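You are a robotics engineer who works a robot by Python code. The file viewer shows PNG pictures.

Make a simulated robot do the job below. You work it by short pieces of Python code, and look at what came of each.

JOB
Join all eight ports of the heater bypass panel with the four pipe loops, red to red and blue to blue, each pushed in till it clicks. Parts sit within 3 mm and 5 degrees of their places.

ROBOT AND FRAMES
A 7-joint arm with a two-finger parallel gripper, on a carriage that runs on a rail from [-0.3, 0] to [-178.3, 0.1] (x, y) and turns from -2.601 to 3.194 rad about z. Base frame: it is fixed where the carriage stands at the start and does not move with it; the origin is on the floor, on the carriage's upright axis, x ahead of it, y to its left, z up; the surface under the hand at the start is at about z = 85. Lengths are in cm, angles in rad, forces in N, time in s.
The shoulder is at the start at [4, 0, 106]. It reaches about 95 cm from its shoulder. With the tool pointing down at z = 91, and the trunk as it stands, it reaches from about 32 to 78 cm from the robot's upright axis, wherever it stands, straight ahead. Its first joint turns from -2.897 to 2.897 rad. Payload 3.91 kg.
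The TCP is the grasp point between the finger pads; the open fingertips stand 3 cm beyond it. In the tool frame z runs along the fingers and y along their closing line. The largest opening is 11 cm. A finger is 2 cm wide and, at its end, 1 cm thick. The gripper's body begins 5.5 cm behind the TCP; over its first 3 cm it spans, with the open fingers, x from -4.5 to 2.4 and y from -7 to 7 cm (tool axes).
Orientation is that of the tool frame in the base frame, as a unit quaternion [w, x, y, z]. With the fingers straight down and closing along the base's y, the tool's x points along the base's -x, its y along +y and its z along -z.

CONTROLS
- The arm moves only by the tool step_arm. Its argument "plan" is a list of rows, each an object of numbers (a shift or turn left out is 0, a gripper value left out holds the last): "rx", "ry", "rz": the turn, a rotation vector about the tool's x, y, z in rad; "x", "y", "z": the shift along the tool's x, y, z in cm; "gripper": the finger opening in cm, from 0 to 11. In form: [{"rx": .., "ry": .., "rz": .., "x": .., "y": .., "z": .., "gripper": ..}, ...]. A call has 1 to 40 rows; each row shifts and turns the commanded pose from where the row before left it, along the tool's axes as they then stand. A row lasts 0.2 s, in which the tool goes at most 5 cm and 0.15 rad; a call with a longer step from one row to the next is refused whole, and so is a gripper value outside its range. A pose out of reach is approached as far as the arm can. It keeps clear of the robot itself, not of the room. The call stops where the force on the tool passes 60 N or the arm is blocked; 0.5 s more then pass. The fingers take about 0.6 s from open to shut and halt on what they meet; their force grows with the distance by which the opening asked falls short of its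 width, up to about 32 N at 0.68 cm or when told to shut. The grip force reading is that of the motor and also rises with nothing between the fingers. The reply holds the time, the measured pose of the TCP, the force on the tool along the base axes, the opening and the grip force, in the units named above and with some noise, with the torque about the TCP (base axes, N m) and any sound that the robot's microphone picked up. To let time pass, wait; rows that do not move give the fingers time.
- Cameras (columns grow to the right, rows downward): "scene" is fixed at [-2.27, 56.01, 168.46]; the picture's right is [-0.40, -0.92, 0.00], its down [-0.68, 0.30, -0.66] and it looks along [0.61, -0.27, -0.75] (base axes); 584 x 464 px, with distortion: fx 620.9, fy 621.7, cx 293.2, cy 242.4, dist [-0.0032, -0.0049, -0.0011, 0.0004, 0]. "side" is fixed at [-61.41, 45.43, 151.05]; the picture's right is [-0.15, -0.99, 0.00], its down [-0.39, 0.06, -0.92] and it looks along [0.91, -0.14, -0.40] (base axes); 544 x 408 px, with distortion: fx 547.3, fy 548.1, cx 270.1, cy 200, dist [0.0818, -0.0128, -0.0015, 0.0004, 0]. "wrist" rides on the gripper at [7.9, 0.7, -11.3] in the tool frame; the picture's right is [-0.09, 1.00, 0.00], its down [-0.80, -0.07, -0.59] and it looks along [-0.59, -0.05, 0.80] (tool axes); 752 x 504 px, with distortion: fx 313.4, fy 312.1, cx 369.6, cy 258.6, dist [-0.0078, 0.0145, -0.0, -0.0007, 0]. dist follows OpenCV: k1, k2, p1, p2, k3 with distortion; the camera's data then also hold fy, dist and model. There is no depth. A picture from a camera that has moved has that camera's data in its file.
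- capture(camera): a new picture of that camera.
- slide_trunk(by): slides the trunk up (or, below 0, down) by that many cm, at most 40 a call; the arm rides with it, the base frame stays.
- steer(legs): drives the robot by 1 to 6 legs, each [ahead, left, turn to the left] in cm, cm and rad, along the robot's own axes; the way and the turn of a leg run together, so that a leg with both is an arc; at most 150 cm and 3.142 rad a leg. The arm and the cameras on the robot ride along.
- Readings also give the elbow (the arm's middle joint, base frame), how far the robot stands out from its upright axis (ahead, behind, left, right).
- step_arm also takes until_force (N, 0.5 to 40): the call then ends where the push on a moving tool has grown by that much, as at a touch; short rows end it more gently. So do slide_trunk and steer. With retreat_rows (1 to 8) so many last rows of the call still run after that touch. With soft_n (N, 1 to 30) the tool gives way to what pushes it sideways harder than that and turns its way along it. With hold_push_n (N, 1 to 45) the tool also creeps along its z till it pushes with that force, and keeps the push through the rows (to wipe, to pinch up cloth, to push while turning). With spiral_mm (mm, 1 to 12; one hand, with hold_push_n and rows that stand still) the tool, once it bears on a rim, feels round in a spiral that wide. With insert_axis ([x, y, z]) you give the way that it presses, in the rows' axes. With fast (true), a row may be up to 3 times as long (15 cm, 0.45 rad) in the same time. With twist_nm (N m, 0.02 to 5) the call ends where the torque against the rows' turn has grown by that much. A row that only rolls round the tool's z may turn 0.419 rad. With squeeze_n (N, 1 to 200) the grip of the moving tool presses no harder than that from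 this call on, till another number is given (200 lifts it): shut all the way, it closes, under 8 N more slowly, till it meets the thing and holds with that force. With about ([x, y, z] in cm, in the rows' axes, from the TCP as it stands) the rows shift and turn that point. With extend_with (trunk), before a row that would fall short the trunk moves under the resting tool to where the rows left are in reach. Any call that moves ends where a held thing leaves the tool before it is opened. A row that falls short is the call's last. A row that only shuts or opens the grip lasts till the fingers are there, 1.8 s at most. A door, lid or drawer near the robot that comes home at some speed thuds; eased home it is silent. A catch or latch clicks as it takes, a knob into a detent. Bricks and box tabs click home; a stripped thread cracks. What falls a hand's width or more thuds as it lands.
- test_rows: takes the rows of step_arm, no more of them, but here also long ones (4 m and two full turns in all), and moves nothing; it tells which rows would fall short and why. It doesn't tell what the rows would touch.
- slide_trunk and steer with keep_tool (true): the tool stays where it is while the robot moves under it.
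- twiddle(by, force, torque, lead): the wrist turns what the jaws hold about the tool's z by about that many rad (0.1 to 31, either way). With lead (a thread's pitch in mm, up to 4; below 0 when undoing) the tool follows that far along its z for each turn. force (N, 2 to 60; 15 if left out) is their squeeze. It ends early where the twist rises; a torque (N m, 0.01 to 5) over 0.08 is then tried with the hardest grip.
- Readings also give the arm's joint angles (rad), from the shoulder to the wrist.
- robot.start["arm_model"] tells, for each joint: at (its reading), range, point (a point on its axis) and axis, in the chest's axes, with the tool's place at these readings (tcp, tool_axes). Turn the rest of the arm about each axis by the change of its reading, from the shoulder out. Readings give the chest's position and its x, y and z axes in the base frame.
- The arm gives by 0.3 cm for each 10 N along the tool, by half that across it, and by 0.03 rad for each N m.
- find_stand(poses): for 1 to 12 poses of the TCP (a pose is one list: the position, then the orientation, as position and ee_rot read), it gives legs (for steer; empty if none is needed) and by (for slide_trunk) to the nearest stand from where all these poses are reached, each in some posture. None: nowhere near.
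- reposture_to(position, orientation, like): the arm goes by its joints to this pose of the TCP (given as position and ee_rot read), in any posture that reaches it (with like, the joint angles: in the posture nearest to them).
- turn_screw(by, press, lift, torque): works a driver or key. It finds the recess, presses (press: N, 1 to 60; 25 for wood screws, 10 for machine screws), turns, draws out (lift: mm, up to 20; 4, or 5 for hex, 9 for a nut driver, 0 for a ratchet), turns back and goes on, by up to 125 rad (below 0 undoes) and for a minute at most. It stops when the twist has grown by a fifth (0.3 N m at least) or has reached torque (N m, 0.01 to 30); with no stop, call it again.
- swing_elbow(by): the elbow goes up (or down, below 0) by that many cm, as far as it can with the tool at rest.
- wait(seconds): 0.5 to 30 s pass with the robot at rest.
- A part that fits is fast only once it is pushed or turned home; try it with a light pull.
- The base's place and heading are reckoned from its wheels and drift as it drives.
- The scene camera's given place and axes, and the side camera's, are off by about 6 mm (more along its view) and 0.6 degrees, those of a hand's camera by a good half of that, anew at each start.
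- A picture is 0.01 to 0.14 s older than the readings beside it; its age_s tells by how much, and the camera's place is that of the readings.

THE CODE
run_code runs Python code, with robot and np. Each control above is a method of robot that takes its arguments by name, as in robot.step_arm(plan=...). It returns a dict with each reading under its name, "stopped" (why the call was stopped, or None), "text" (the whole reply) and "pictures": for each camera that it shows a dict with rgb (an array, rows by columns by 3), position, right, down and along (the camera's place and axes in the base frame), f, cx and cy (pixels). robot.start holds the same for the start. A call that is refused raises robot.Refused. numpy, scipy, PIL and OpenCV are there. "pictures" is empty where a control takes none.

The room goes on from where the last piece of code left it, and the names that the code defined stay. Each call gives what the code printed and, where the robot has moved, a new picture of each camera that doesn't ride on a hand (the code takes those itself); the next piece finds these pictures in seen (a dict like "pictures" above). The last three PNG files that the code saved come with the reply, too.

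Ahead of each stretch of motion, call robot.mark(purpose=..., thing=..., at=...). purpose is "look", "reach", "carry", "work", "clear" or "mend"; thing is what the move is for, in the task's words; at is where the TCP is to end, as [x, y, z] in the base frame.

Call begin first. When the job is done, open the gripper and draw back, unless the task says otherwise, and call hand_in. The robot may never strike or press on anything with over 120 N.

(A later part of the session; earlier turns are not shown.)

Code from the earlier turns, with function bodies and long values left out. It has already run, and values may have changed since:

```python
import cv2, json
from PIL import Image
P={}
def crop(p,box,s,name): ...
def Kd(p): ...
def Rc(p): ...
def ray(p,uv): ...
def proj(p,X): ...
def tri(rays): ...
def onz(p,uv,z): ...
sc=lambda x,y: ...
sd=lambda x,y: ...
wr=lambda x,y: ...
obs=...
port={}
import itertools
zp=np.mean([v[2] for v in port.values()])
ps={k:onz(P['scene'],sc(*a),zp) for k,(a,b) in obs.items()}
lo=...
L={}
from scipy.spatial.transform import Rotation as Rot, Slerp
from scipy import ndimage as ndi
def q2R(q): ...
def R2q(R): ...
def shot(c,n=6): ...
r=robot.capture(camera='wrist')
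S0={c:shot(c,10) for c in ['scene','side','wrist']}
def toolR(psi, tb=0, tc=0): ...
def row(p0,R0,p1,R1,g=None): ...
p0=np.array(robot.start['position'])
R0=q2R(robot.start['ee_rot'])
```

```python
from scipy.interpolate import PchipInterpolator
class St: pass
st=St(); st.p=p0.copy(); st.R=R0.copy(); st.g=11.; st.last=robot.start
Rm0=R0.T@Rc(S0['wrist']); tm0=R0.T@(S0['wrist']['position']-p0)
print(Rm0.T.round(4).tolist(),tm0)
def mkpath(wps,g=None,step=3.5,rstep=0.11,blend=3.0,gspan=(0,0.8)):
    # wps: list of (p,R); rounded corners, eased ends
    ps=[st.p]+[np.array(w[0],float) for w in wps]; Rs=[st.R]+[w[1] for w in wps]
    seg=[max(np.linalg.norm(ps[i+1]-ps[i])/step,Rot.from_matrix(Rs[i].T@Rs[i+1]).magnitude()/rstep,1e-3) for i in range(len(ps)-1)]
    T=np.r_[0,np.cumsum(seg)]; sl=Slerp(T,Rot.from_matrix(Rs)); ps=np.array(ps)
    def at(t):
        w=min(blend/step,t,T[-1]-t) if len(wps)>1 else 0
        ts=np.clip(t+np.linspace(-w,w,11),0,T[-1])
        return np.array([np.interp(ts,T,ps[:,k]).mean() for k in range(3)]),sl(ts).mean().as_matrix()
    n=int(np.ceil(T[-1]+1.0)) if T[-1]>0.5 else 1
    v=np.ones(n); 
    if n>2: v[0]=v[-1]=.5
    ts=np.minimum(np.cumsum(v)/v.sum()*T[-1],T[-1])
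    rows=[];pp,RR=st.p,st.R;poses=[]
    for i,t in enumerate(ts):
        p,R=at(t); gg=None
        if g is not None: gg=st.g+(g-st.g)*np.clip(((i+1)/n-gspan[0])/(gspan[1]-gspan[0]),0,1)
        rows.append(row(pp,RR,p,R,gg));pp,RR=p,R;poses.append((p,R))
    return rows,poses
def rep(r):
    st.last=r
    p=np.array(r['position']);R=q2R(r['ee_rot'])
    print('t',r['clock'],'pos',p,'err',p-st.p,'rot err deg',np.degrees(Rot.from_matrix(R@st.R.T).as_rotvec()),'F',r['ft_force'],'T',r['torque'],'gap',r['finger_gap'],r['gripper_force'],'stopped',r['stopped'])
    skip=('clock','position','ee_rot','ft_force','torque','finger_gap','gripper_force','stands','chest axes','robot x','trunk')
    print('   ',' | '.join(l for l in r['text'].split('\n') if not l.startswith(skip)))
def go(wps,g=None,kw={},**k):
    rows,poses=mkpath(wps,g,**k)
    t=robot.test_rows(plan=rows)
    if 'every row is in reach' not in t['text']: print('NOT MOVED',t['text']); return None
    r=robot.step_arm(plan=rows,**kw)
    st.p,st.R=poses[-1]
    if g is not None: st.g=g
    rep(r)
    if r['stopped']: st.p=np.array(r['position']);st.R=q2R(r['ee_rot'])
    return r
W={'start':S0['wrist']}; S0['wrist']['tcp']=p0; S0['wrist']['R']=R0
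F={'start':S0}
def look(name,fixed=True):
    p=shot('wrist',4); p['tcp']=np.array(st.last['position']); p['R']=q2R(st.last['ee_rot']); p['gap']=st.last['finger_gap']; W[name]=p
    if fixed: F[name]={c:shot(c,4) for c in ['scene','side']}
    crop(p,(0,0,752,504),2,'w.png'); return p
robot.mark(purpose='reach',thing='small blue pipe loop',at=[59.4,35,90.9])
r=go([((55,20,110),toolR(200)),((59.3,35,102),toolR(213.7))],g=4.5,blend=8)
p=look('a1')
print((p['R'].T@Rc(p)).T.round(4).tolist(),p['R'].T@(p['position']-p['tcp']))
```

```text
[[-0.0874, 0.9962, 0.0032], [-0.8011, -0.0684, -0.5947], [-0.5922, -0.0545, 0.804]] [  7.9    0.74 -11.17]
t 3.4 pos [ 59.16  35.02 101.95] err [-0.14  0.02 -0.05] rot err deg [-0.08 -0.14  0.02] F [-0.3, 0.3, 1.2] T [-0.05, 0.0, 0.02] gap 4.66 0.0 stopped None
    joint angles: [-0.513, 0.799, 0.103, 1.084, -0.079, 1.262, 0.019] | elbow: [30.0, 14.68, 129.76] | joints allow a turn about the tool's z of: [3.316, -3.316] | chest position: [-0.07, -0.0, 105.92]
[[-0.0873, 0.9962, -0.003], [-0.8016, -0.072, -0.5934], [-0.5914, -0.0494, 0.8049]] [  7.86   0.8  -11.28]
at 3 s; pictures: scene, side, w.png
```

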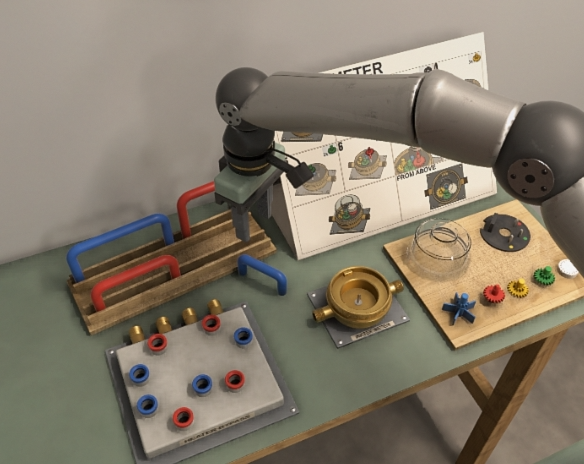

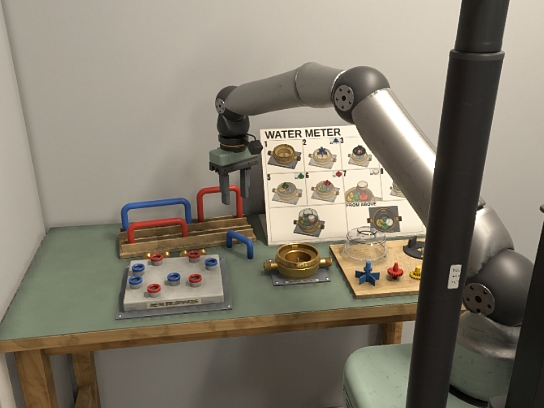

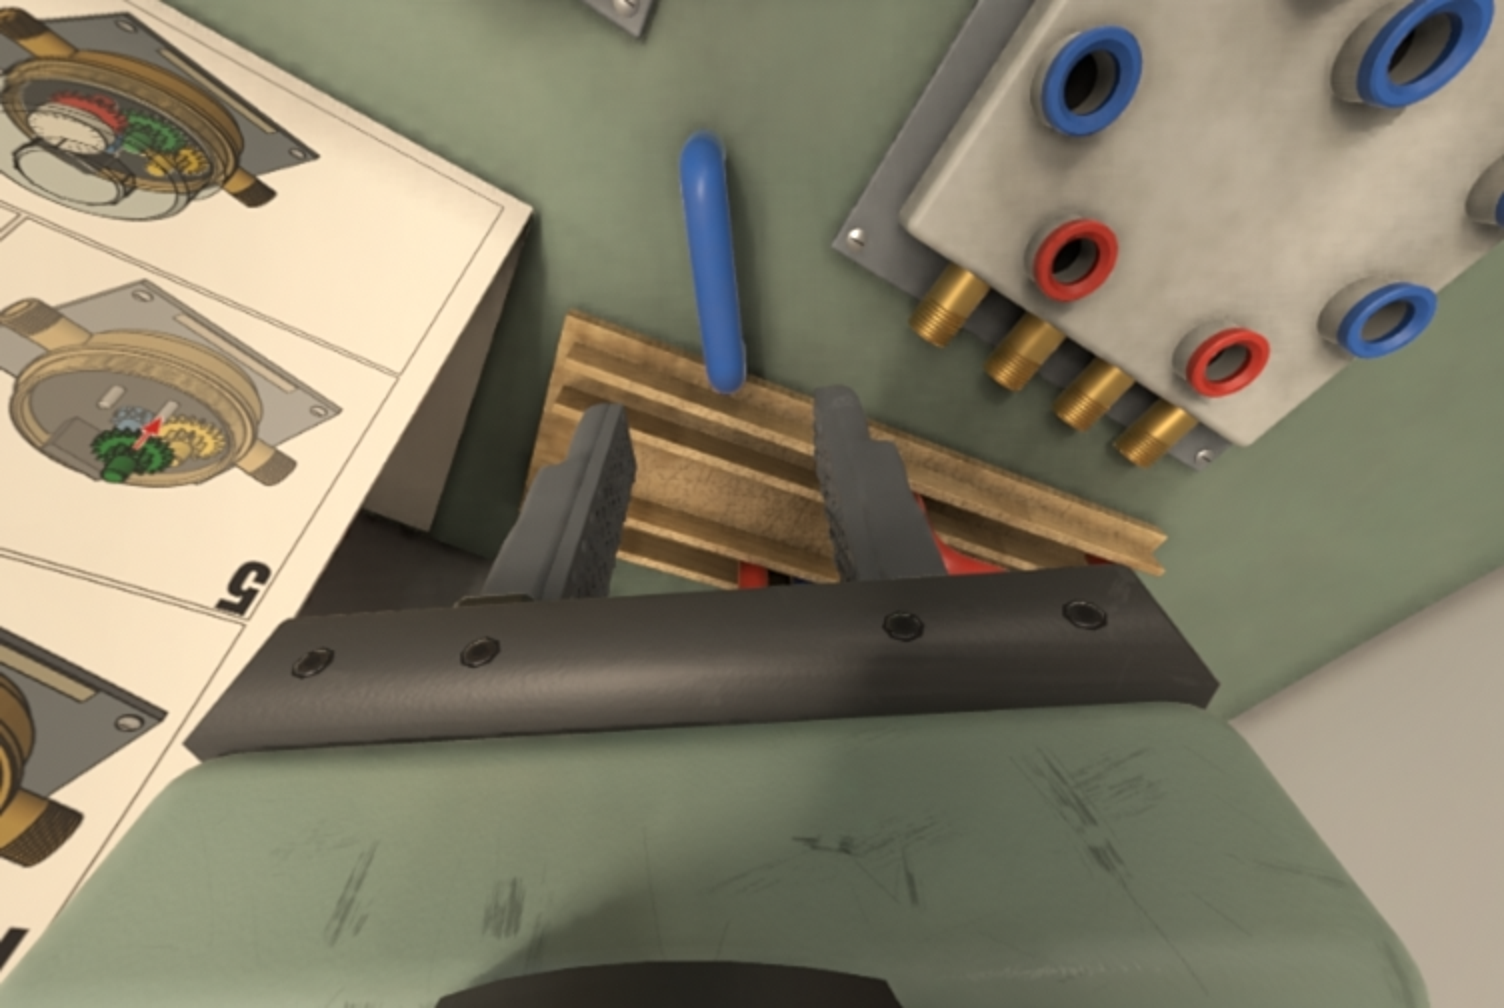

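```python
def chroma(img,col):
    R,G,B=[img[...,i] for i in range(3)]
    if col=='R':
        c=R-1.6*G+0.6*B; m=(R>1.75*G)&(R>1.7*B)&(R-G>28)&(G-B<0.22*(R-B))
    else:
        c=B-0.6*R-0.4*G; m=(B>1.45*R)&(B>1.15*G)&(B-R>20)
    return c,m
def edges(p,col):
    key='e'+col
    if key in p: return p[key]
    c,m=chroma(p['img'],col); m=ndi.binary_opening(m,np.ones((2,2)))
    cs,_=cv2.findContours(m.astype(np.uint8),cv2.RETR_LIST,cv2.CHAIN_APPROX_NONE)
    cs=[k[:,0,:] for k in cs if len(k)>14]
    if not cs: p[key]=(np.zeros((0,2)),)*2+(np.zeros((0,3)),); return p[key]
    pts=np.vstack(cs).astype(float)
    if p['cam']=='wrist': pts=pts[::2]
    H,Wd=m.shape; pts=pts[(pts[:,0]>3)&(pts[:,0]<Wd-4)&(pts[:,1]>3)&(pts[:,1]<H-4)]
    ms=ndi.gaussian_filter(m.astype(float),1.3); gy,gx=np.gradient(ms)
    n=-np.c_[ndi.map_coordinates(gx,pts[:,::-1].T,order=1),ndi.map_coordinates(gy,pts[:,::-1].T,order=1)]; n/=np.linalg.norm(n,axis=1)[:,None]+1e-9
    s=np.arange(-2,3.01,.1); Q=pts[:,None]+n[:,None]*s[None,:,None]
    pr=ndi.map_coordinates(ndi.gaussian_filter(c,.6),[Q[...,1],Q[...,0]],order=3,mode='nearest')
    g=-np.gradient(pr,axis=1); i=g.argmax(1); ok=(i>1)&(i<len(s)-2)&(g.max(1)>.6)
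    uv=(pts+n*s[i][:,None])[ok]; n=n[ok]
    K,d=Kd(p); nn=cv2.undistortPoints(uv.reshape(-1,1,2),K,d).reshape(-1,2); v=np.c_[nn,np.ones(len(nn))]; v/=np.linalg.norm(v,axis=1)[:,None]
    p[key]=(uv,n,v); return p[key]
def res_ring(o,v,c,z,Ro,h,rr=0.08):
    # rounded disc silhouette; returns angle
    a=o[:2]+v[:,:2]*((z-o[2])/v[:,2])[:,None]; b=o[:2]+v[:,:2]*((z-h-o[2])/v[:,2])[:,None]
    d=b-a; t=np.clip(((c-a)*d).sum(1)/((d*d).sum(1)+1e-12),0,1); q=a+d*t[:,None]-c
    r=np.linalg.norm(q,axis=1); u=q/(r[:,None]+1e-9); k=(u*v[:,:2]).sum(1)
    return (r-Ro)*np.abs(v[:,2])/np.sqrt(v[:,2]**2+k**2)/np.linalg.norm(np.r_[c,z]-o)
def cline(span,H,rb):
    a=np.linspace(0,np.pi/2,7); h=span/2
    right=np.c_[h-rb+rb*np.sin(a),0*a,-rb+rb*np.cos(a)]
    return np.vstack([right[::-1]*[-1,1,1],right])
def res_loop(o,v,c,Rl,span,H,rb,r):
    # loop frame: origin bar centre, x along bar, z up
    o=Rl.T@(o-c); v=v@Rl; C=cline(span,H,rb)
    A=C[:-1]-o; D=C[1:]-C[:-1]
    av=v@A.T; dv=v@D.T; ad=(A*D).sum(1); dd=(D*D).sum(1); aa=(A*A).sum(1)
    t=np.clip(-(ad-av*dv)/(dd-dv**2+1e-9),0,1)
    d2=aa+2*t*ad+t*t*dd-(av+t*dv)**2
    out=[((np.sqrt(np.maximum(d2,0))-r)/np.maximum(np.abs(av+t*dv),1)).min(1)]
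    for sg in (-1,1):
        cc=np.array([sg*span/2,0])
        la=(-rb-o[2])/v[:,2]; lb=(-H-o[2])/v[:,2]
        a=o[:2]+v[:,:2]*la[:,None]; b=o[:2]+v[:,:2]*lb[:,None]
        d=b-a; t=np.clip(((cc-a)*d).sum(1)/((d*d).sum(1)+1e-12),0,1); q=a+d*t[:,None]-cc
        rr=np.linalg.norm(q,axis=1); u=q/(rr[:,None]+1e-9); k=(u*v[:,:2]).sum(1)
        out.append((rr-r)*np.abs(v[:,2])/np.sqrt(v[:,2]**2+k**2)/np.maximum(np.abs(la+(lb-la)*t),1))
    return np.min(out,0)
def loopR(a): return Rot.from_euler('ZYX',a,degrees=True).as_matrix()  # yaw, pitch, roll about bar
# parameters: name -> value, prior mean, prior sigma
PAR={};PRI={}
def addp(k,v,s): PAR[k]=np.array(v,float).ravel().copy(); PRI[k]=(PAR[k].copy(),np.ones(len(PAR[k]))*np.array(s,float))
addp('scene',np.zeros(6),[.4,.4,.8,.4,.4,.4]);addp('side',np.zeros(6),[.4,.4,.8,.4,.4,.4]);addp('wrist',np.zeros(6),[.2,.2,.3,.25,.25,.25])
addp('bias',[0,0,0],.3)
addp('ring',[89.1,1.4,.4],[1,.3,.2]);addp('tube',[1.5,.75],[.5,.05])
for k in port: addp(k,port[k][:2],2)
addp('dim_sB',[8,4.5],[.1,.5]);addp('dim_lR',[13,6.8],[.1,.5]);addp('dim_bB',[16,9.1],[.1,.5]);addp('dim_tR',[10.5,11.4],[.1,.5])
addp('sB0',[59.3,35,89.2,213.7,0,0],[2,2,2,5,.05,.05])
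addp('lR0',[63.9,54.6,92,279,0,0],[2,2,2,5,.05,3])
addp('bB0',[71.1,55,94.2,277,0,0],[2,2,2,5,.05,3])
addp('tR0',[72.4,38.7,96.6,280,0,0],[2,2,2,5,.05,3])
VIEWS={}
def addview(name,p,objs):
    VIEWS[name]=(p,objs)
    if p['cam']=='wrist' and 'v_'+name not in PAR: addp('v_'+name,np.zeros(6),[.03]*3+[.06]*3)
def mount():
    ws=list(W.values())
    return Rot.from_matrix([p['R'].T@Rc(p) for p in ws]).mean().as_matrix(),np.mean([p['R'].T@(p['position']-p['tcp']) for p in ws]+[[7.9,.7,-11.3]],0)
def toolpose(p):
    Rm,tm=MT; R=Rc(p)@Rm.T; return p['position']-R@tm,R
def campose(name,Q):
    p=VIEWS[name][0]
    if 'Rc' not in p: p['Rc']=Rc(p)
    d=Q[p['cam']]+Q.get('v_'+name,0)
    return p['position']+p['Rc']@d[:3],p['Rc']@cv2.Rodrigues(np.radians(d[3:]))[0]
HELD={}  # object key -> (param, wrist picture, reference wrist picture)
def looppose(ob,Q):
    if ob in HELD:
        k,w,w0=HELD[ob]; a=W[w];b=W[w0]
        for x in (a,b):
            if 'Rc' not in x: x['Rc']=Rc(x)
        D=a['Rc']@b['Rc'].T
        return a['position']+D@(Q[k][:3]-b['position']),D@loopR(Q[k][3:])
    return Q[ob][:3],loopR(Q[ob][3:])
def ocol(ob): return ob[0] if ob in port else ob[1]
def ores(name,ob,v,Q,cp=None):
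    p=VIEWS[name][0]; o,R=cp or campose(name,Q); vw=v@R.T
    if ob in port: a=res_ring(o,vw,Q[ob],*Q['ring'])
    else: a=res_loop(o,vw,*looppose(ob,Q),*Q['dim_'+ob[:2]],*Q['tube'])
    return a*p['f']-Q['bias'][['scene','side','wrist'].index(p['cam'])]
PTS={} # name -> list of (view, uv)
def assoc(gate):
    A={}
    for name,(p,objs) in VIEWS.items():
        A[name]=[]
        for col in 'RB':
            uv,n,v=edges(p,col); os_=[o for o in objs if ocol(o)==col]
            if not len(uv) or not os_: continue
            Rr=np.array([ores(name,o,v,PAR) for o in os_]); 
            v2=v/v[:,2:]+np.c_[n,0*n[:,0]]/p['f']; v2/=np.linalg.norm(v2,axis=1)[:,None]
            R2=np.array([ores(name,o,v2,PAR) for o in os_]); sl=(R2-Rr)/(np.linalg.norm(v2-v,axis=1)*p['f'])
            j=Rr.argmin(0); g=gate*(1.5 if p['cam']=='wrist' else 1)
            for i,o in enumerate(os_):
                ok=(j==i)&(np.abs(Rr[i])<g)&(sl[i]>.8)
                if ok.sum()>5: A[name].append((o,v[ok],uv[ok]))
    return A
EXTRA=[]
def solve(gates=(5,3,1.5,1),free=None,views=None):
    global MT,AS,COV
    MT=mount(); keys=[k for k in PAR if free is None or k in free]; off=np.cumsum([0]+[len(PAR[k]) for k in keys]); idx={k:slice(off[i],off[i+1]) for i,k in enumerate(keys)}
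    for gate in gates:
        AS=assoc(gate)
        blocks=[]
        for name,l in AS.items():
            if views and name not in views: continue
            cam=VIEWS[name][0]['cam']
            for ob,v,uv in l:
                dep=[cam,'v_'+name,'bias']+([ob,'ring'] if ob in port else [HELD[ob][0] if ob in HELD else ob,'dim_'+ob[:2],'tube'])
                blocks.append((lambda Q,name=name,ob=ob,v=v:ores(name,ob,v,Q),dep,1/0.8,max(.35,gate/3)))
        for k,l in PTS.items():
            for name,uv in l:
                if views and name not in views: continue
                p=VIEWS[name][0]; K,d=Kd(p); nn=cv2.undistortPoints(np.array([[uv]],float),K,d)[0,0]
                def f(Q,name=name,k=k,nn=nn,p=p):
                    o,R=campose(name,Q); x=R.T@(Q[k]-o); return (x[:2]/x[2]-nn)*p['f']
                blocks.append((f,[p['cam'],'v_'+name,k],1/.6,max(1,gate)))
        blocks+=EXTRA
        for it in range(3):
            Hh=np.zeros((off[-1],)*2); gv=np.zeros(off[-1])
            for k in keys:
                m,s=PRI[k]; Hh[idx[k],idx[k]]+=np.diag(1/s**2); gv[idx[k]]+=(PAR[k]-m)/s**2
            for f,dep,w,c in blocks:
                dep=[k for k in dep if k in idx]
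                if not dep: continue
                r0=f(PAR); ww=w*w/(1+(r0/c)**2); J=[];ii=[]
                for k in dep:
                    for j in range(len(PAR[k])):
                        PAR[k][j]+=1e-4; J.append((f(PAR)-r0)/1e-4); PAR[k][j]-=1e-4; ii.append(idx[k].start+j)
                J=np.array(J); Hh[np.ix_(ii,ii)]+=(J*ww)@J.T; gv[ii]+=(J*ww)@r0
            dx=-np.linalg.solve(Hh,gv)
            for k in keys: PAR[k]+=dx[idx[k]]
    C=np.sqrt(np.diag(np.linalg.inv(Hh))); COV={k:C[idx[k]] for k in keys}
def show(keys=None):
    for k in keys or PAR: print(k,PAR[k],'+-',COV.get(k))
def stats(names=None):
    for name,l in AS.items():
        if names and name not in names: continue
        print(name,' '.join('%s:%d/%.2f'%(o,len(v),np.sqrt(np.mean(ores(name,o,v,PAR)**2))) for o,v,uv in l))
def cp(name):
    p=dict(VIEWS[name][0]); o,R=campose(name,PAR); p.update(position=o,right=R[:,0],down=R[:,1],along=R[:,2]); return p
def overlay(name,box,s,fn):
    p,objs=VIEWS[name]; im=np.array(Image.fromarray(p['rgb']).crop(box).resize(((box[2]-box[0])*s,(box[3]-box[1])*s),Image.BICUBIC))
    xs,ys=np.meshgrid(np.arange(box[0],box[2]),np.arange(box[1],box[3])); K,d=Kd(p)
    nn=cv2.undistortPoints(np.c_[xs.ravel(),ys.ravel()].astype(float).reshape(-1,1,2),K,d).reshape(-1,2); v=np.c_[nn,np.ones(len(nn))]; v/=np.linalg.norm(v,axis=1)[:,None]
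    for o in objs:
        r=cv2.resize(ores(name,o,v,PAR).reshape(xs.shape),None,fx=s,fy=s,interpolation=cv2.INTER_LINEAR)<0
        im[r&~ndi.binary_erosion(r)]=(255,255,0)
    for o,v,uv in AS.get(name,[]):
        for u in uv: cv2.circle(im,tuple(int(x) for x in (u-box[:2]+.5)*s),1,(0,255,0),-1)
    Image.fromarray(im).save(fn)
ALL0=list(port)+['sB0','lR0','bB0','tR0']
addview('scene0',S0['scene'],ALL0);addview('side0',S0['side'],ALL0);addview('start',W['start'],['sB0','tR0']);addview('a1',W['a1'],list(port)+['sB0'])
w2=lambda x,y:(x/2-.5,y/2-.5)
addp('scr1',L['screw1'],3);PTS['scr1']=[('scene0',(100+867/6-.5,290+96/6-.5)),('side0',sd(735,535)),('a1',w2(856,238))]
addp('signc',L['signc'],3);PTS['signc']=[('scene0',sc(992,398)),('side0',sd(1009,450)),('a1',w2(533,207)),('start',wr(920,247))]
import time;t=time.time()
solve((7,5,3,1.5,1));print(time.time()-t);show();stats()
overlay('scene0',(50,160,320,464),4,'a.png');overlay('a1',(300,0,752,260),3,'b.png');overlay('side0',(100,170,280,330),6,'c.png')
```

```text
1.4974606037139893
scene [ 0.02  0.14 -0.38 -0.2   0.46 -0.14] +- [0.25 0.28 0.27 0.15 0.15 0.15]
side [ 0.39  0.01 -0.07 -0.09  0.37  0.05] +- [0.28 0.28 0.34 0.12 0.14 0.14]
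wrist [ 0.07 -0.   -0.02  0.07  0.29  0.11] +- [0.16 0.17 0.23 0.16 0.14 0.13]
bias [-0.2  -0.17 -0.1 ] +- [0.08 0.06 0.11]
ring [89.22  1.38  0.57] +- [0.24 0.01 0.03]
tube [1.77 0.78] +- [0.05 0.01]
R1 [51.32 53.82] +- [0.18 0.17]
R2 [51.4  45.32] +- [0.18 0.16]
R3 [40.86 45.37] +- [0.16 0.15]
R4 [38.28 53.88] +- [0.16 0.16]
B1 [47.26 41.63] +- [0.17 0.15]
B2 [47.31 57.65] +- [0.18 0.18]
B3 [42.08 49.87] +- [0.16 0.16]
B4 [42.11 57.87] +- [0.17 0.17]
dim_sB [8.14 4.08] +- [0.04 0.06]
dim_lR [13.01  6.8 ] +- [0.05 0.5 ]
dim_bB [16.03  9.1 ] +- [0.05 0.5 ]
dim_tR [10.51 11.4 ] +- [0.04 0.5 ]
sB0 [ 58.69  34.07  88.85 214.46  -0.     0.  ] +- [0.19 0.17 0.26 0.2  0.05 0.05]
lR0 [ 63.07  53.86  92.13 277.04   0.    -1.18] +- [0.21 0.19 0.26 0.29 0.05 2.11]
bB0 [ 70.31  54.24  94.21 276.97  -0.    -1.74] +- [0.23 0.21 0.27 0.26 0.05 1.76]
tR0 [ 72.32  37.81  96.31 277.02   0.    -0.16] +- [0.22 0.19 0.26 0.28 0.05 0.56]
v_start [ 0.01  0.   -0.01  0.    0.04  0.01] +- [0.03 0.03 0.03 0.06 0.06 0.06]
v_a1 [-0.01 -0.    0.01  0.   -0.02 -0.01] +- [0.03 0.03 0.03 0.06 0.06 0.06]
scr1 [55.04 38.72 85.05] +- [0.19 0.17 0.29]
signc [60.47 26.48 85.01] +- [0.2  0.18 0.28]
scene0 R1:50/0.16 R2:48/0.16 R3:52/0.19 R4:56/0.13 lR0:214/0.14 tR0:239/0.17 B1:47/0.20 B2:51/0.16 B3:52/0.17 B4:55/0.12 sB0:133/0.36 bB0:278/0.14
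side0 R1:27/0.23 R2:28/0.23 R3:29/0.17 R4:32/0.14 lR0:154/0.14 tR0:180/0.11 B1:26/0.22 B2:28/0.15 B3:29/0.13 B4:30/0.16 sB0:91/0.30 bB0:198/0.12
start tR0:114/0.18 sB0:109/0.33
a1 R1:50/0.25 R2:56/0.36 B1:71/0.26 B2:56/0.23 B3:62/0.21 sB0:129/0.39
at 3 s; pictures: a.png, b.png, c.png
```

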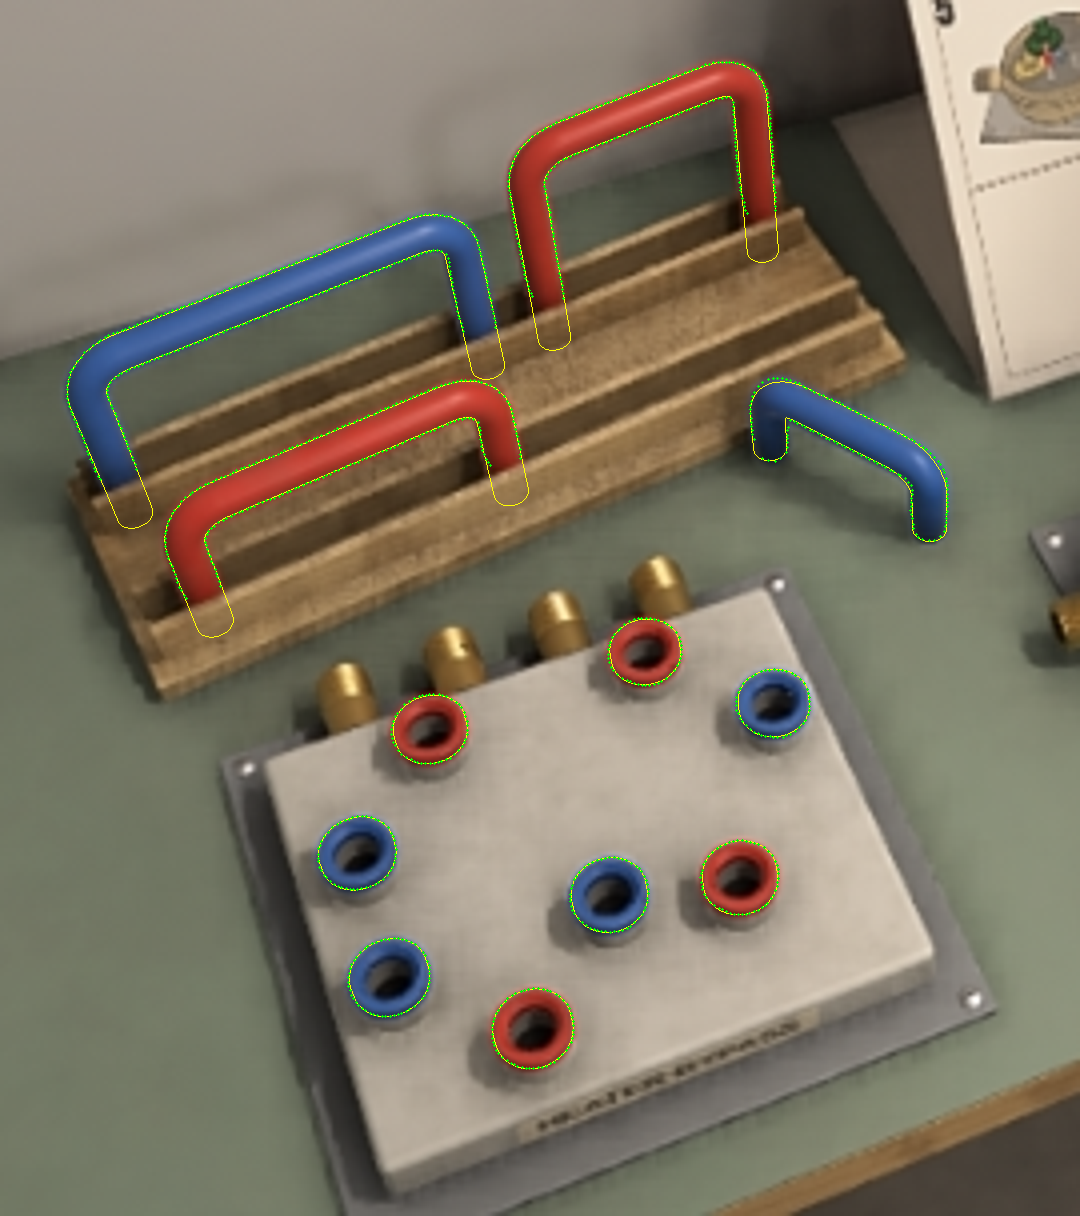

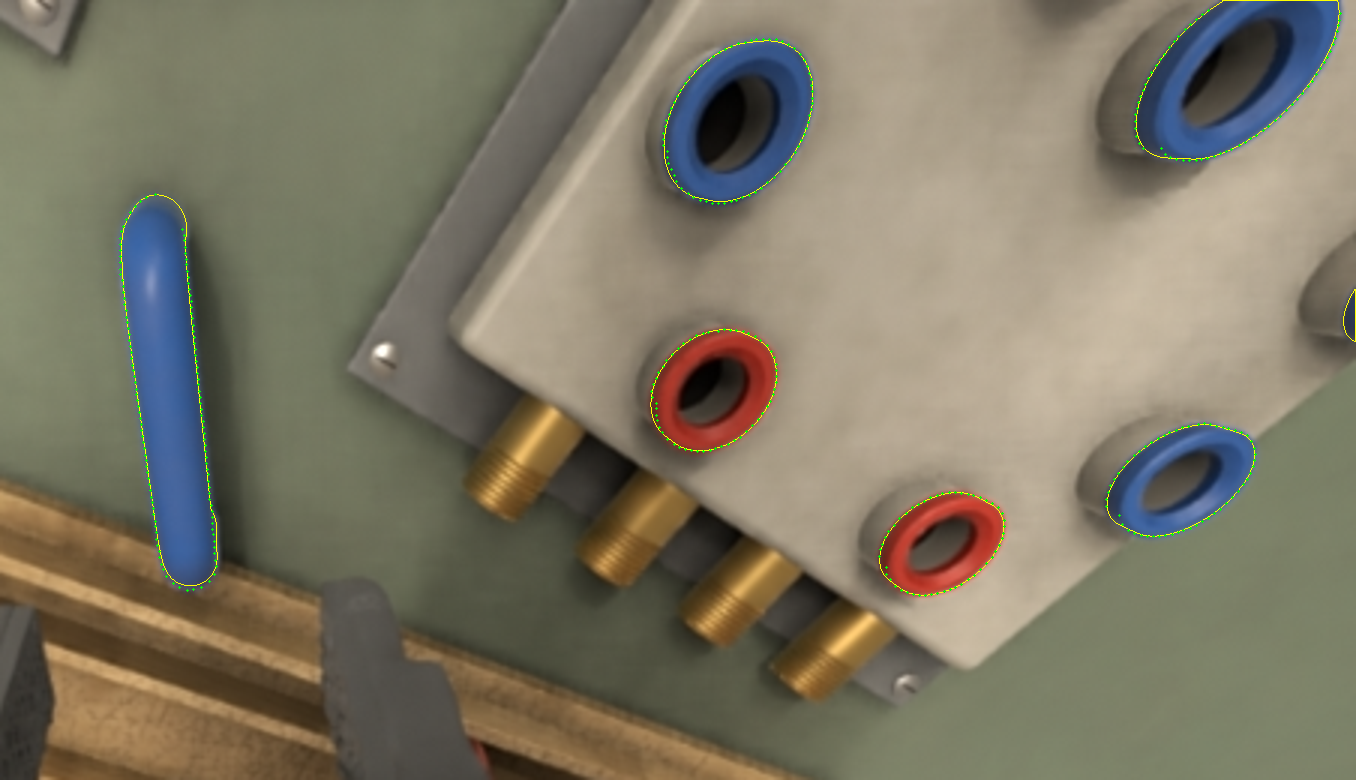

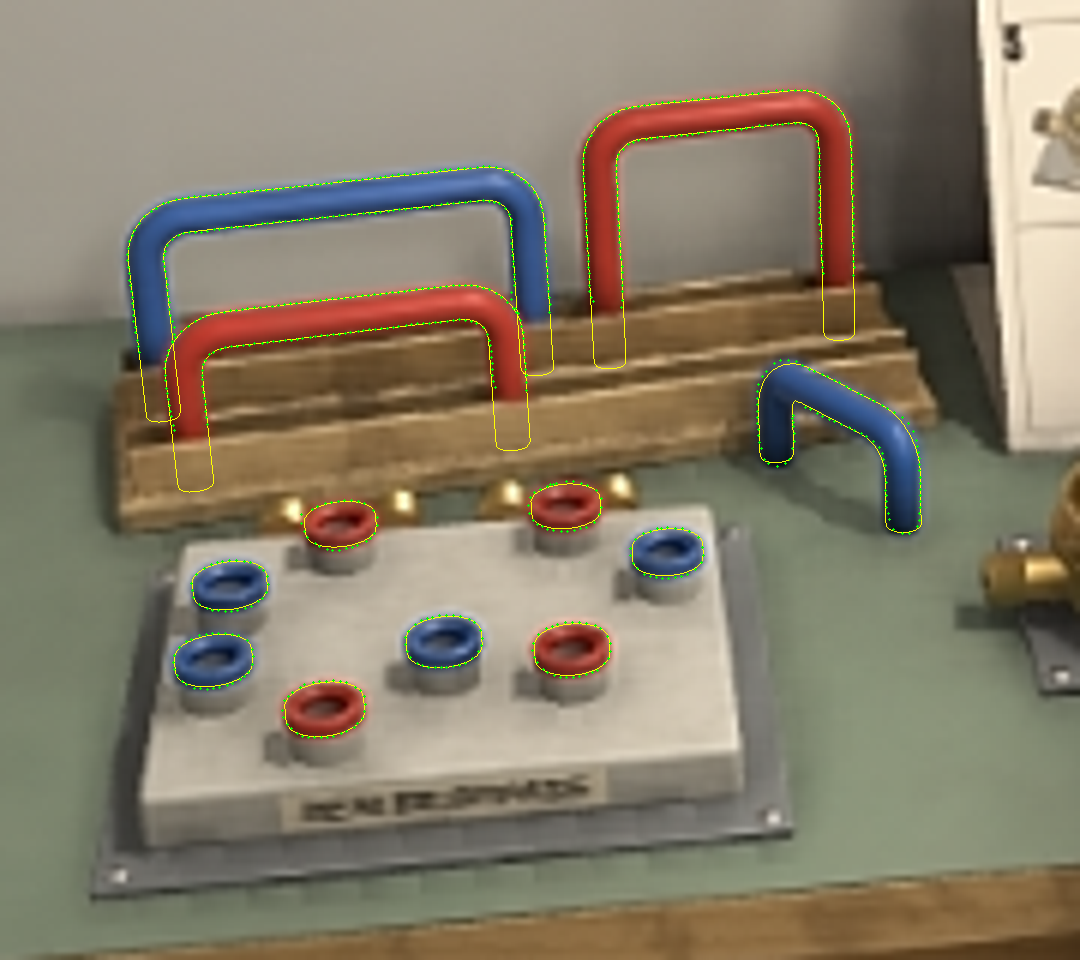

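```python
for k,v in {'sB':[8,4.3,1.3],'lR':[13,6.4,1.8],'bB':[16,8.5,1.8],'tR':[10.5,10.6,1.8]}.items(): addp('dim_'+k,v,[.1,.5,.5])
addp('tube',[.78],.05)
addp('sB0',PAR['sB0'],[2,2,2,5,3,3])
solve((3,1.5,1));show();stats()
overlay('scene0',(220,240,310,310),10,'a.png');overlay('a1',(280,40,480,300),4,'b.png');overlay('start',(640,90,752,200),8,'c.png')
```

```text
scene [-0.02  0.15 -0.45 -0.22  0.5  -0.12] +- [0.25 0.28 0.26 0.15 0.15 0.15]
side [ 0.35  0.03 -0.24 -0.1   0.4   0.07] +- [0.28 0.27 0.34 0.12 0.14 0.14]
wrist [ 0.09 -0.02 -0.04  0.07  0.26  0.09] +- [0.16 0.17 0.23 0.16 0.15 0.13]
bias [-0.21 -0.18 -0.13] +- [0.08 0.06 0.11]
ring [89.19  1.38  0.57] +- [0.24 0.01 0.03]
tube [0.78] +- [0.01]
R1 [51.29 53.83] +- [0.18 0.17]
R2 [51.36 45.32] +- [0.17 0.16]
R3 [40.82 45.38] +- [0.16 0.15]
R4 [38.24 53.9 ] +- [0.16 0.16]
B1 [47.22 41.63] +- [0.17 0.15]
B2 [47.27 57.67] +- [0.18 0.18]
B3 [42.04 49.88] +- [0.16 0.16]
B4 [42.07 57.89] +- [0.17 0.17]
dim_sB [8.05 4.03 1.17] +- [0.04 0.06 0.09]
dim_lR [13.03  6.4   1.85] +- [0.05 0.5  0.09]
dim_bB [16.06  8.5   1.86] +- [0.06 0.5  0.08]
dim_tR [10.53 10.6   1.87] +- [0.04 0.5  0.07]
sB0 [ 58.64  34.05  88.77 214.4   -0.01   0.57] +- [0.19 0.17 0.26 0.19 0.47 0.44]
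lR0 [ 63.04  53.85  92.11 276.98   0.    -0.32] +- [0.21 0.19 0.26 0.29 0.05 2.29]
bB0 [ 70.28  54.23  94.19 276.91  -0.    -0.81] +- [0.23 0.2  0.27 0.26 0.05 1.88]
tR0 [ 72.29  37.79  96.29 277.02  -0.    -0.09] +- [0.22 0.19 0.26 0.27 0.05 0.55]
v_start [ 0.01  0.   -0.01  0.    0.04  0.02] +- [0.03 0.03 0.03 0.06 0.06 0.06]
v_a1 [-0.01 -0.    0.01  0.   -0.02 -0.01] +- [0.03 0.03 0.03 0.06 0.06 0.06]
scr1 [55.01 38.72 85.  ] +- [0.19 0.17 0.29]
signc [60.45 26.47 84.98] +- [0.2  0.18 0.27]
scene0 R1:50/0.16 R2:48/0.15 R3:52/0.19 R4:56/0.14 lR0:214/0.13 tR0:239/0.17 B1:47/0.20 B2:51/0.17 B3:52/0.17 B4:55/0.12 sB0:134/0.18 bB0:278/0.13
side0 R1:27/0.23 R2:28/0.23 R3:29/0.17 R4:32/0.14 lR0:154/0.14 tR0:180/0.10 B1:26/0.22 B2:28/0.15 B3:29/0.13 B4:30/0.16 sB0:91/0.22 bB0:198/0.11
start tR0:114/0.18 sB0:109/0.17
a1 R1:50/0.25 R2:56/0.36 B1:71/0.26 B2:56/0.23 B3:61/0.21 sB0:130/0.26
at 3 s; pictures: a.png, b.png, c.png
```

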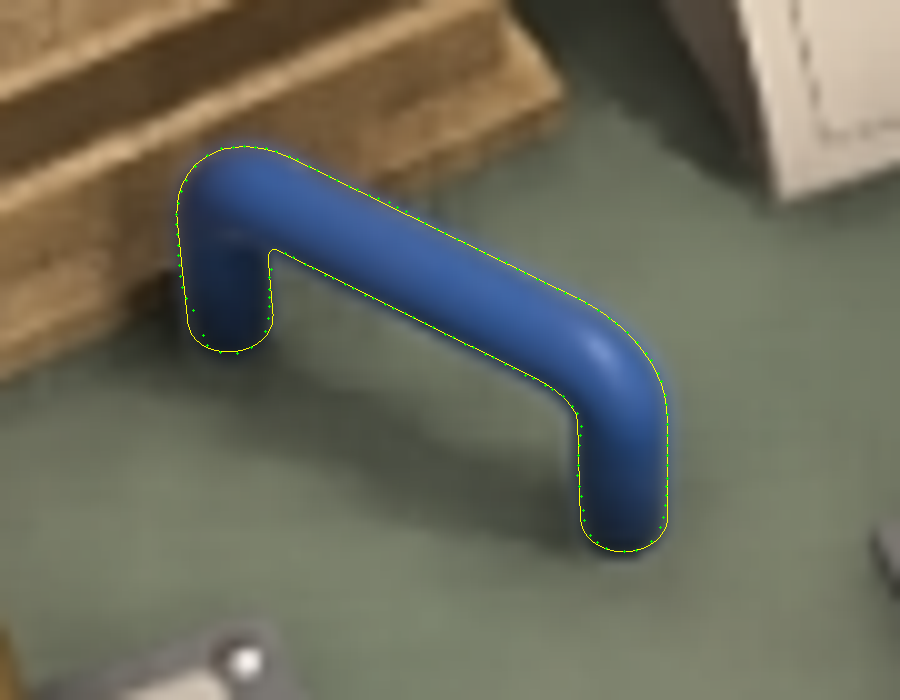

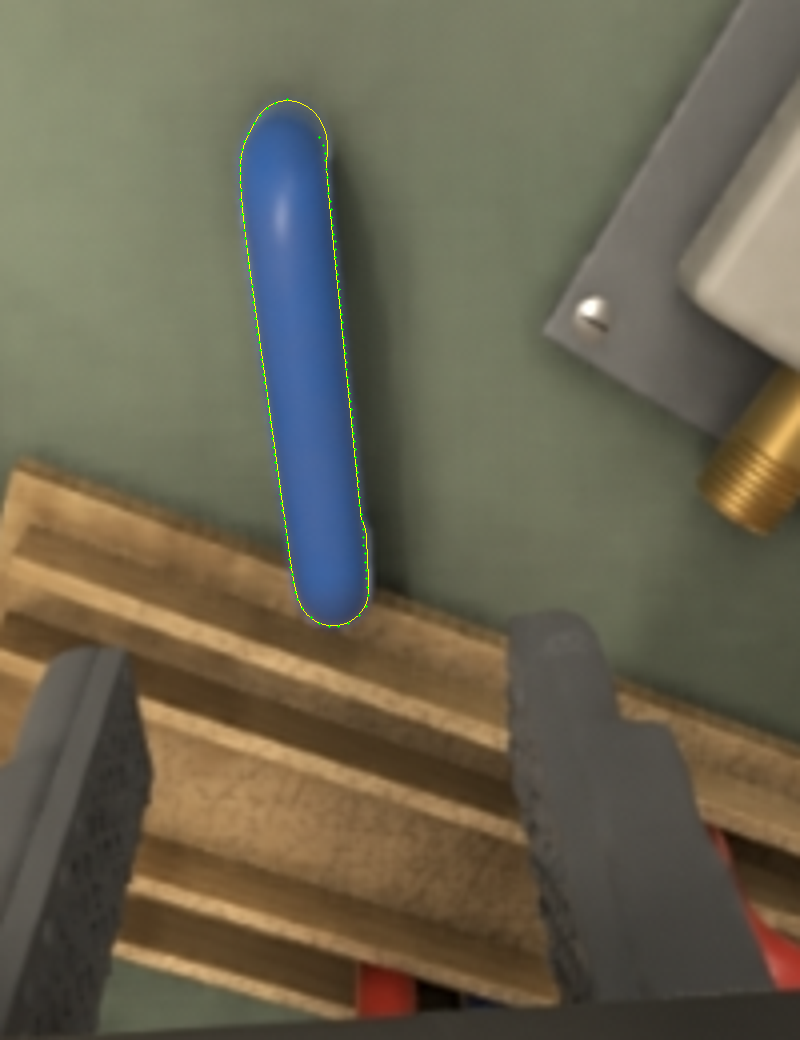

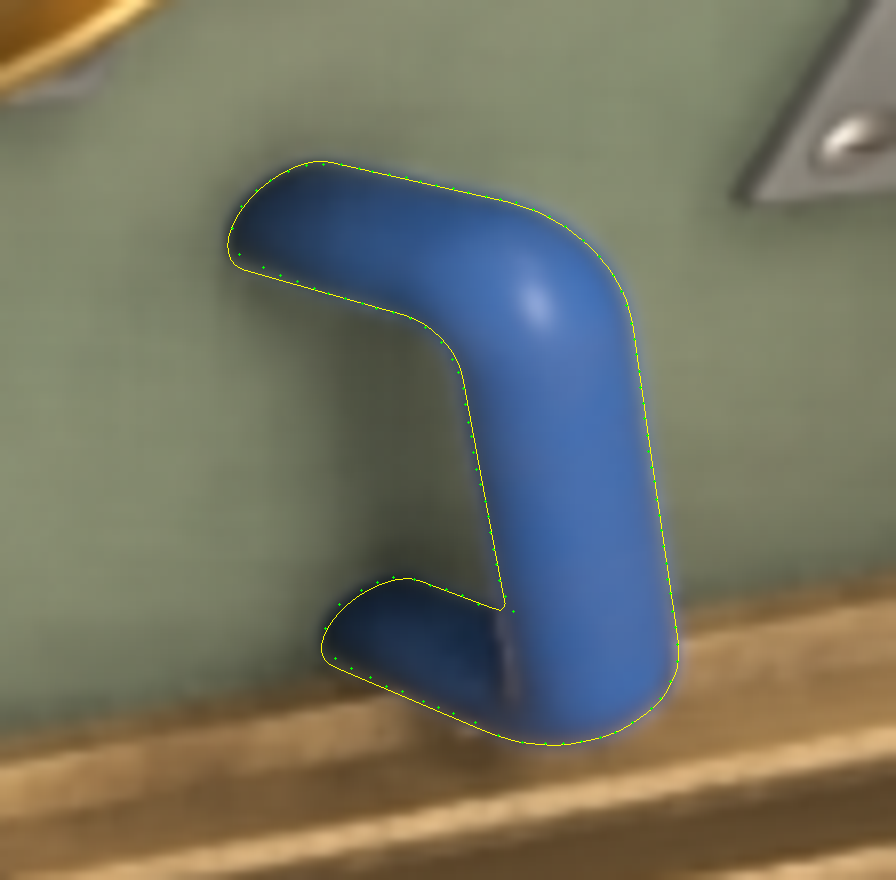

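```python
def sync():
    global MT
    MT=mount(); p=robot.capture(camera='wrist')['pictures']['wrist']; tp,R=toolpose(p)
    print('measured',tp,'d',tp-st.p,np.degrees(Rot.from_matrix(R@st.R.T).as_rotvec())); st.p,st.R=tp,R
sync()
c=PAR['sB0'][:3]; Rg=toolR(PAR['sB0'][3]); tg=c+[0,0,1.8]
robot.mark(purpose='reach',thing='small blue pipe loop',at=tg.tolist())
go([(tg+[0,0,4],Rg),(tg,Rg)],g=3.2,step=2.5,blend=2)
p=look('a2'); sync()
addview('a2',p,list(port)+['sB0']); solve((4,2,1)); show(['wrist','sB0','ring','B3','B4','v_a2']); stats(['a2'])
print('loop in tool',st.R.T@(PAR['sB0'][:3]-st.p))
overlay('a2',(0,0,752,504),2,'w.png')
```

```text
measured [ 59.13  35.11 101.97] d [-0.17  0.11 -0.03] [ 0.06 -0.02  0.02]
t 5.1 pos [58.43 33.95 90.54] err [-0.21 -0.1  -0.03] rot err deg [ 0.08  0.14 -0.21] F [0.3, -0.7, 0.1] T [0.02, 0.01, 0.02] gap 3.17 0.1 stopped None
    joint angles: [-0.501, 0.888, 0.098, 1.248, -0.091, 1.011, 0.014] | elbow: [31.9, 15.78, 127.06] | joints allow a turn about the tool's z of: [3.491, -3.491] | chest position: [-0.06, -0.01, 105.92]
measured [58.53 33.98 90.56] d [-0.11 -0.06 -0.01] [-0.05  0.03 -0.28]
wrist [ 0.11 -0.05 -0.07 -0.04  0.24  0.06] +- [0.15 0.16 0.22 0.12 0.12 0.12]
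sB0 [ 58.65  34.05  88.78 214.31  -0.21   0.51] +- [0.17 0.17 0.24 0.17 0.45 0.31]
ring [89.21  1.39  0.57] +- [0.23 0.01 0.02]
B3 [42.06 49.85] +- [0.15 0.15]
B4 [42.09 57.87] +- [0.16 0.16]
v_a2 [ 0.   -0.01  0.   -0.01  0.01 -0.02] +- [0.03 0.03 0.03 0.05 0.05 0.05]
a2 R1:36/0.13 R2:91/0.13 B1:108/0.16 sB0:159/0.43
loop in tool [-0.14 -0.02  1.78]
at 5 s; pictures: scene, side, w.png
```

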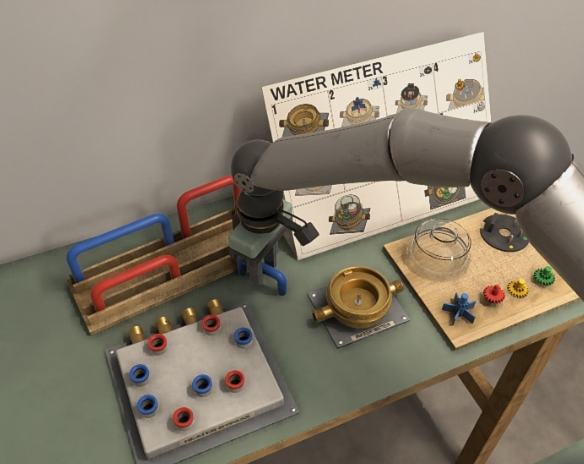

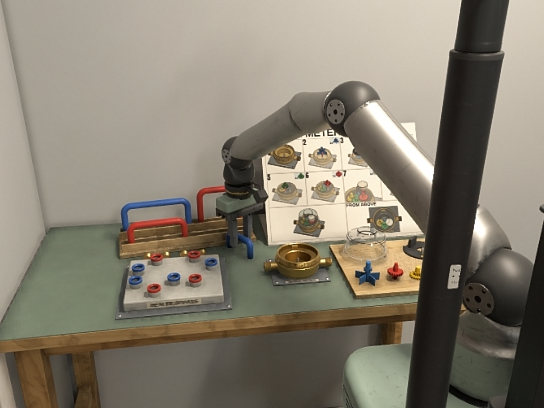

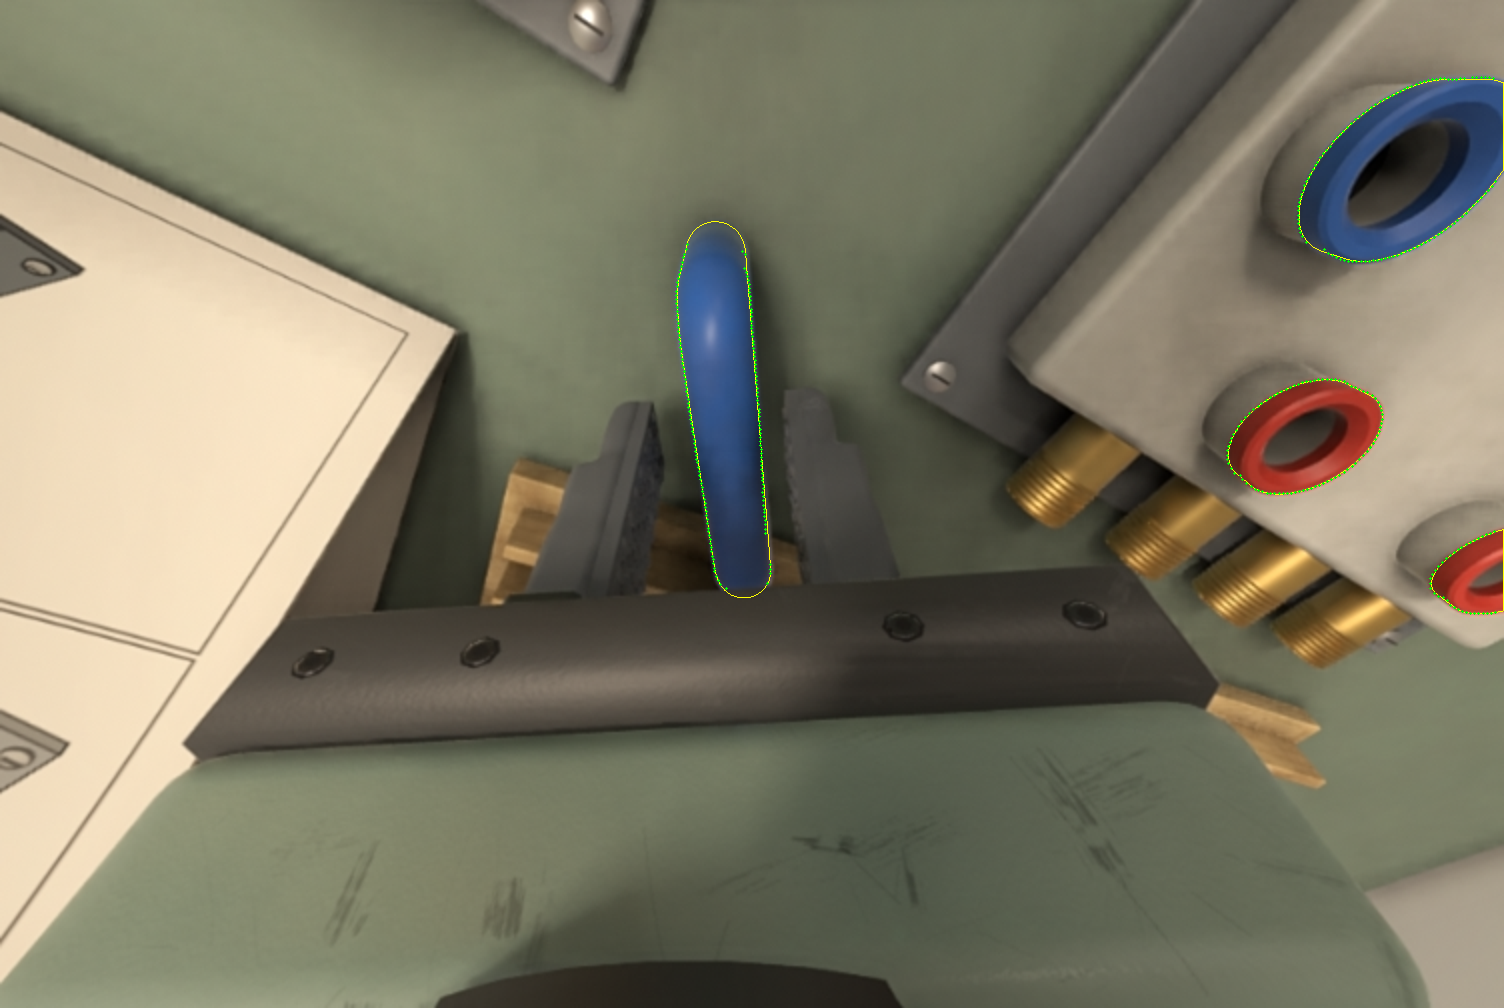

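```python
def intool(name,uv,x=None,z=None):
    p=VIEWS[name][0]; tp,R=toolpose(p); o,v=ray(cp(name),uv); o=R.T@(o-tp); v=R.T@v
    return o+v*((x-o[0])/v[0] if x is not None else (z-o[2])/v[2])
for nm,prs in [('a2',[((575,463),(858,443)),((652,404),(785,393)),((598,461),(838,443)),((480,651),(903,626)),((313,662),(1084,614))]),('a1',[((540,465),(892,441)),((622,406),(816,391))])]:
    for a,b in prs:
        x=.9 if a[1]<600 else 2.2
        A=intool(nm,w2(*a),x);B=intool(nm,w2(*b),x);print(nm,A,B,(A+B)/2)
crop(W['a2'],(250,170,470,310),7,'a.png')
crop(F['a1']['side'],(195,135,275,215),10,'b.png')
crop(F['a2']['side'],(195,185,275,265),10,'c.png')
```

```text
a2 [ 0.9  -3.43  0.8 ] [0.9  2.88 0.74] [ 0.9  -0.28  0.77]
a2 [ 0.9  -1.99  3.51] [0.9  1.45 3.54] [ 0.9  -0.27  3.53]
a2 [ 0.9  -2.91  0.81] [0.9  2.46 0.8 ] [ 0.9  -0.23  0.8 ]
a2 [ 2.2  -2.9  -5.93] [ 2.2   2.38 -5.95] [ 2.2  -0.26 -5.94]
a2 [ 2.2  -5.06 -5.94] [ 2.2   4.54 -5.93] [ 2.2  -0.26 -5.94]
a1 [ 0.9  -4.27  0.8 ] [0.9  3.59 0.68] [ 0.9  -0.34  0.74]
a1 [ 0.9  -2.8   3.51] [0.9  2.21 3.48] [ 0.9 -0.3  3.5]
at 5 s; pictures: a.png, b.png, c.png
```

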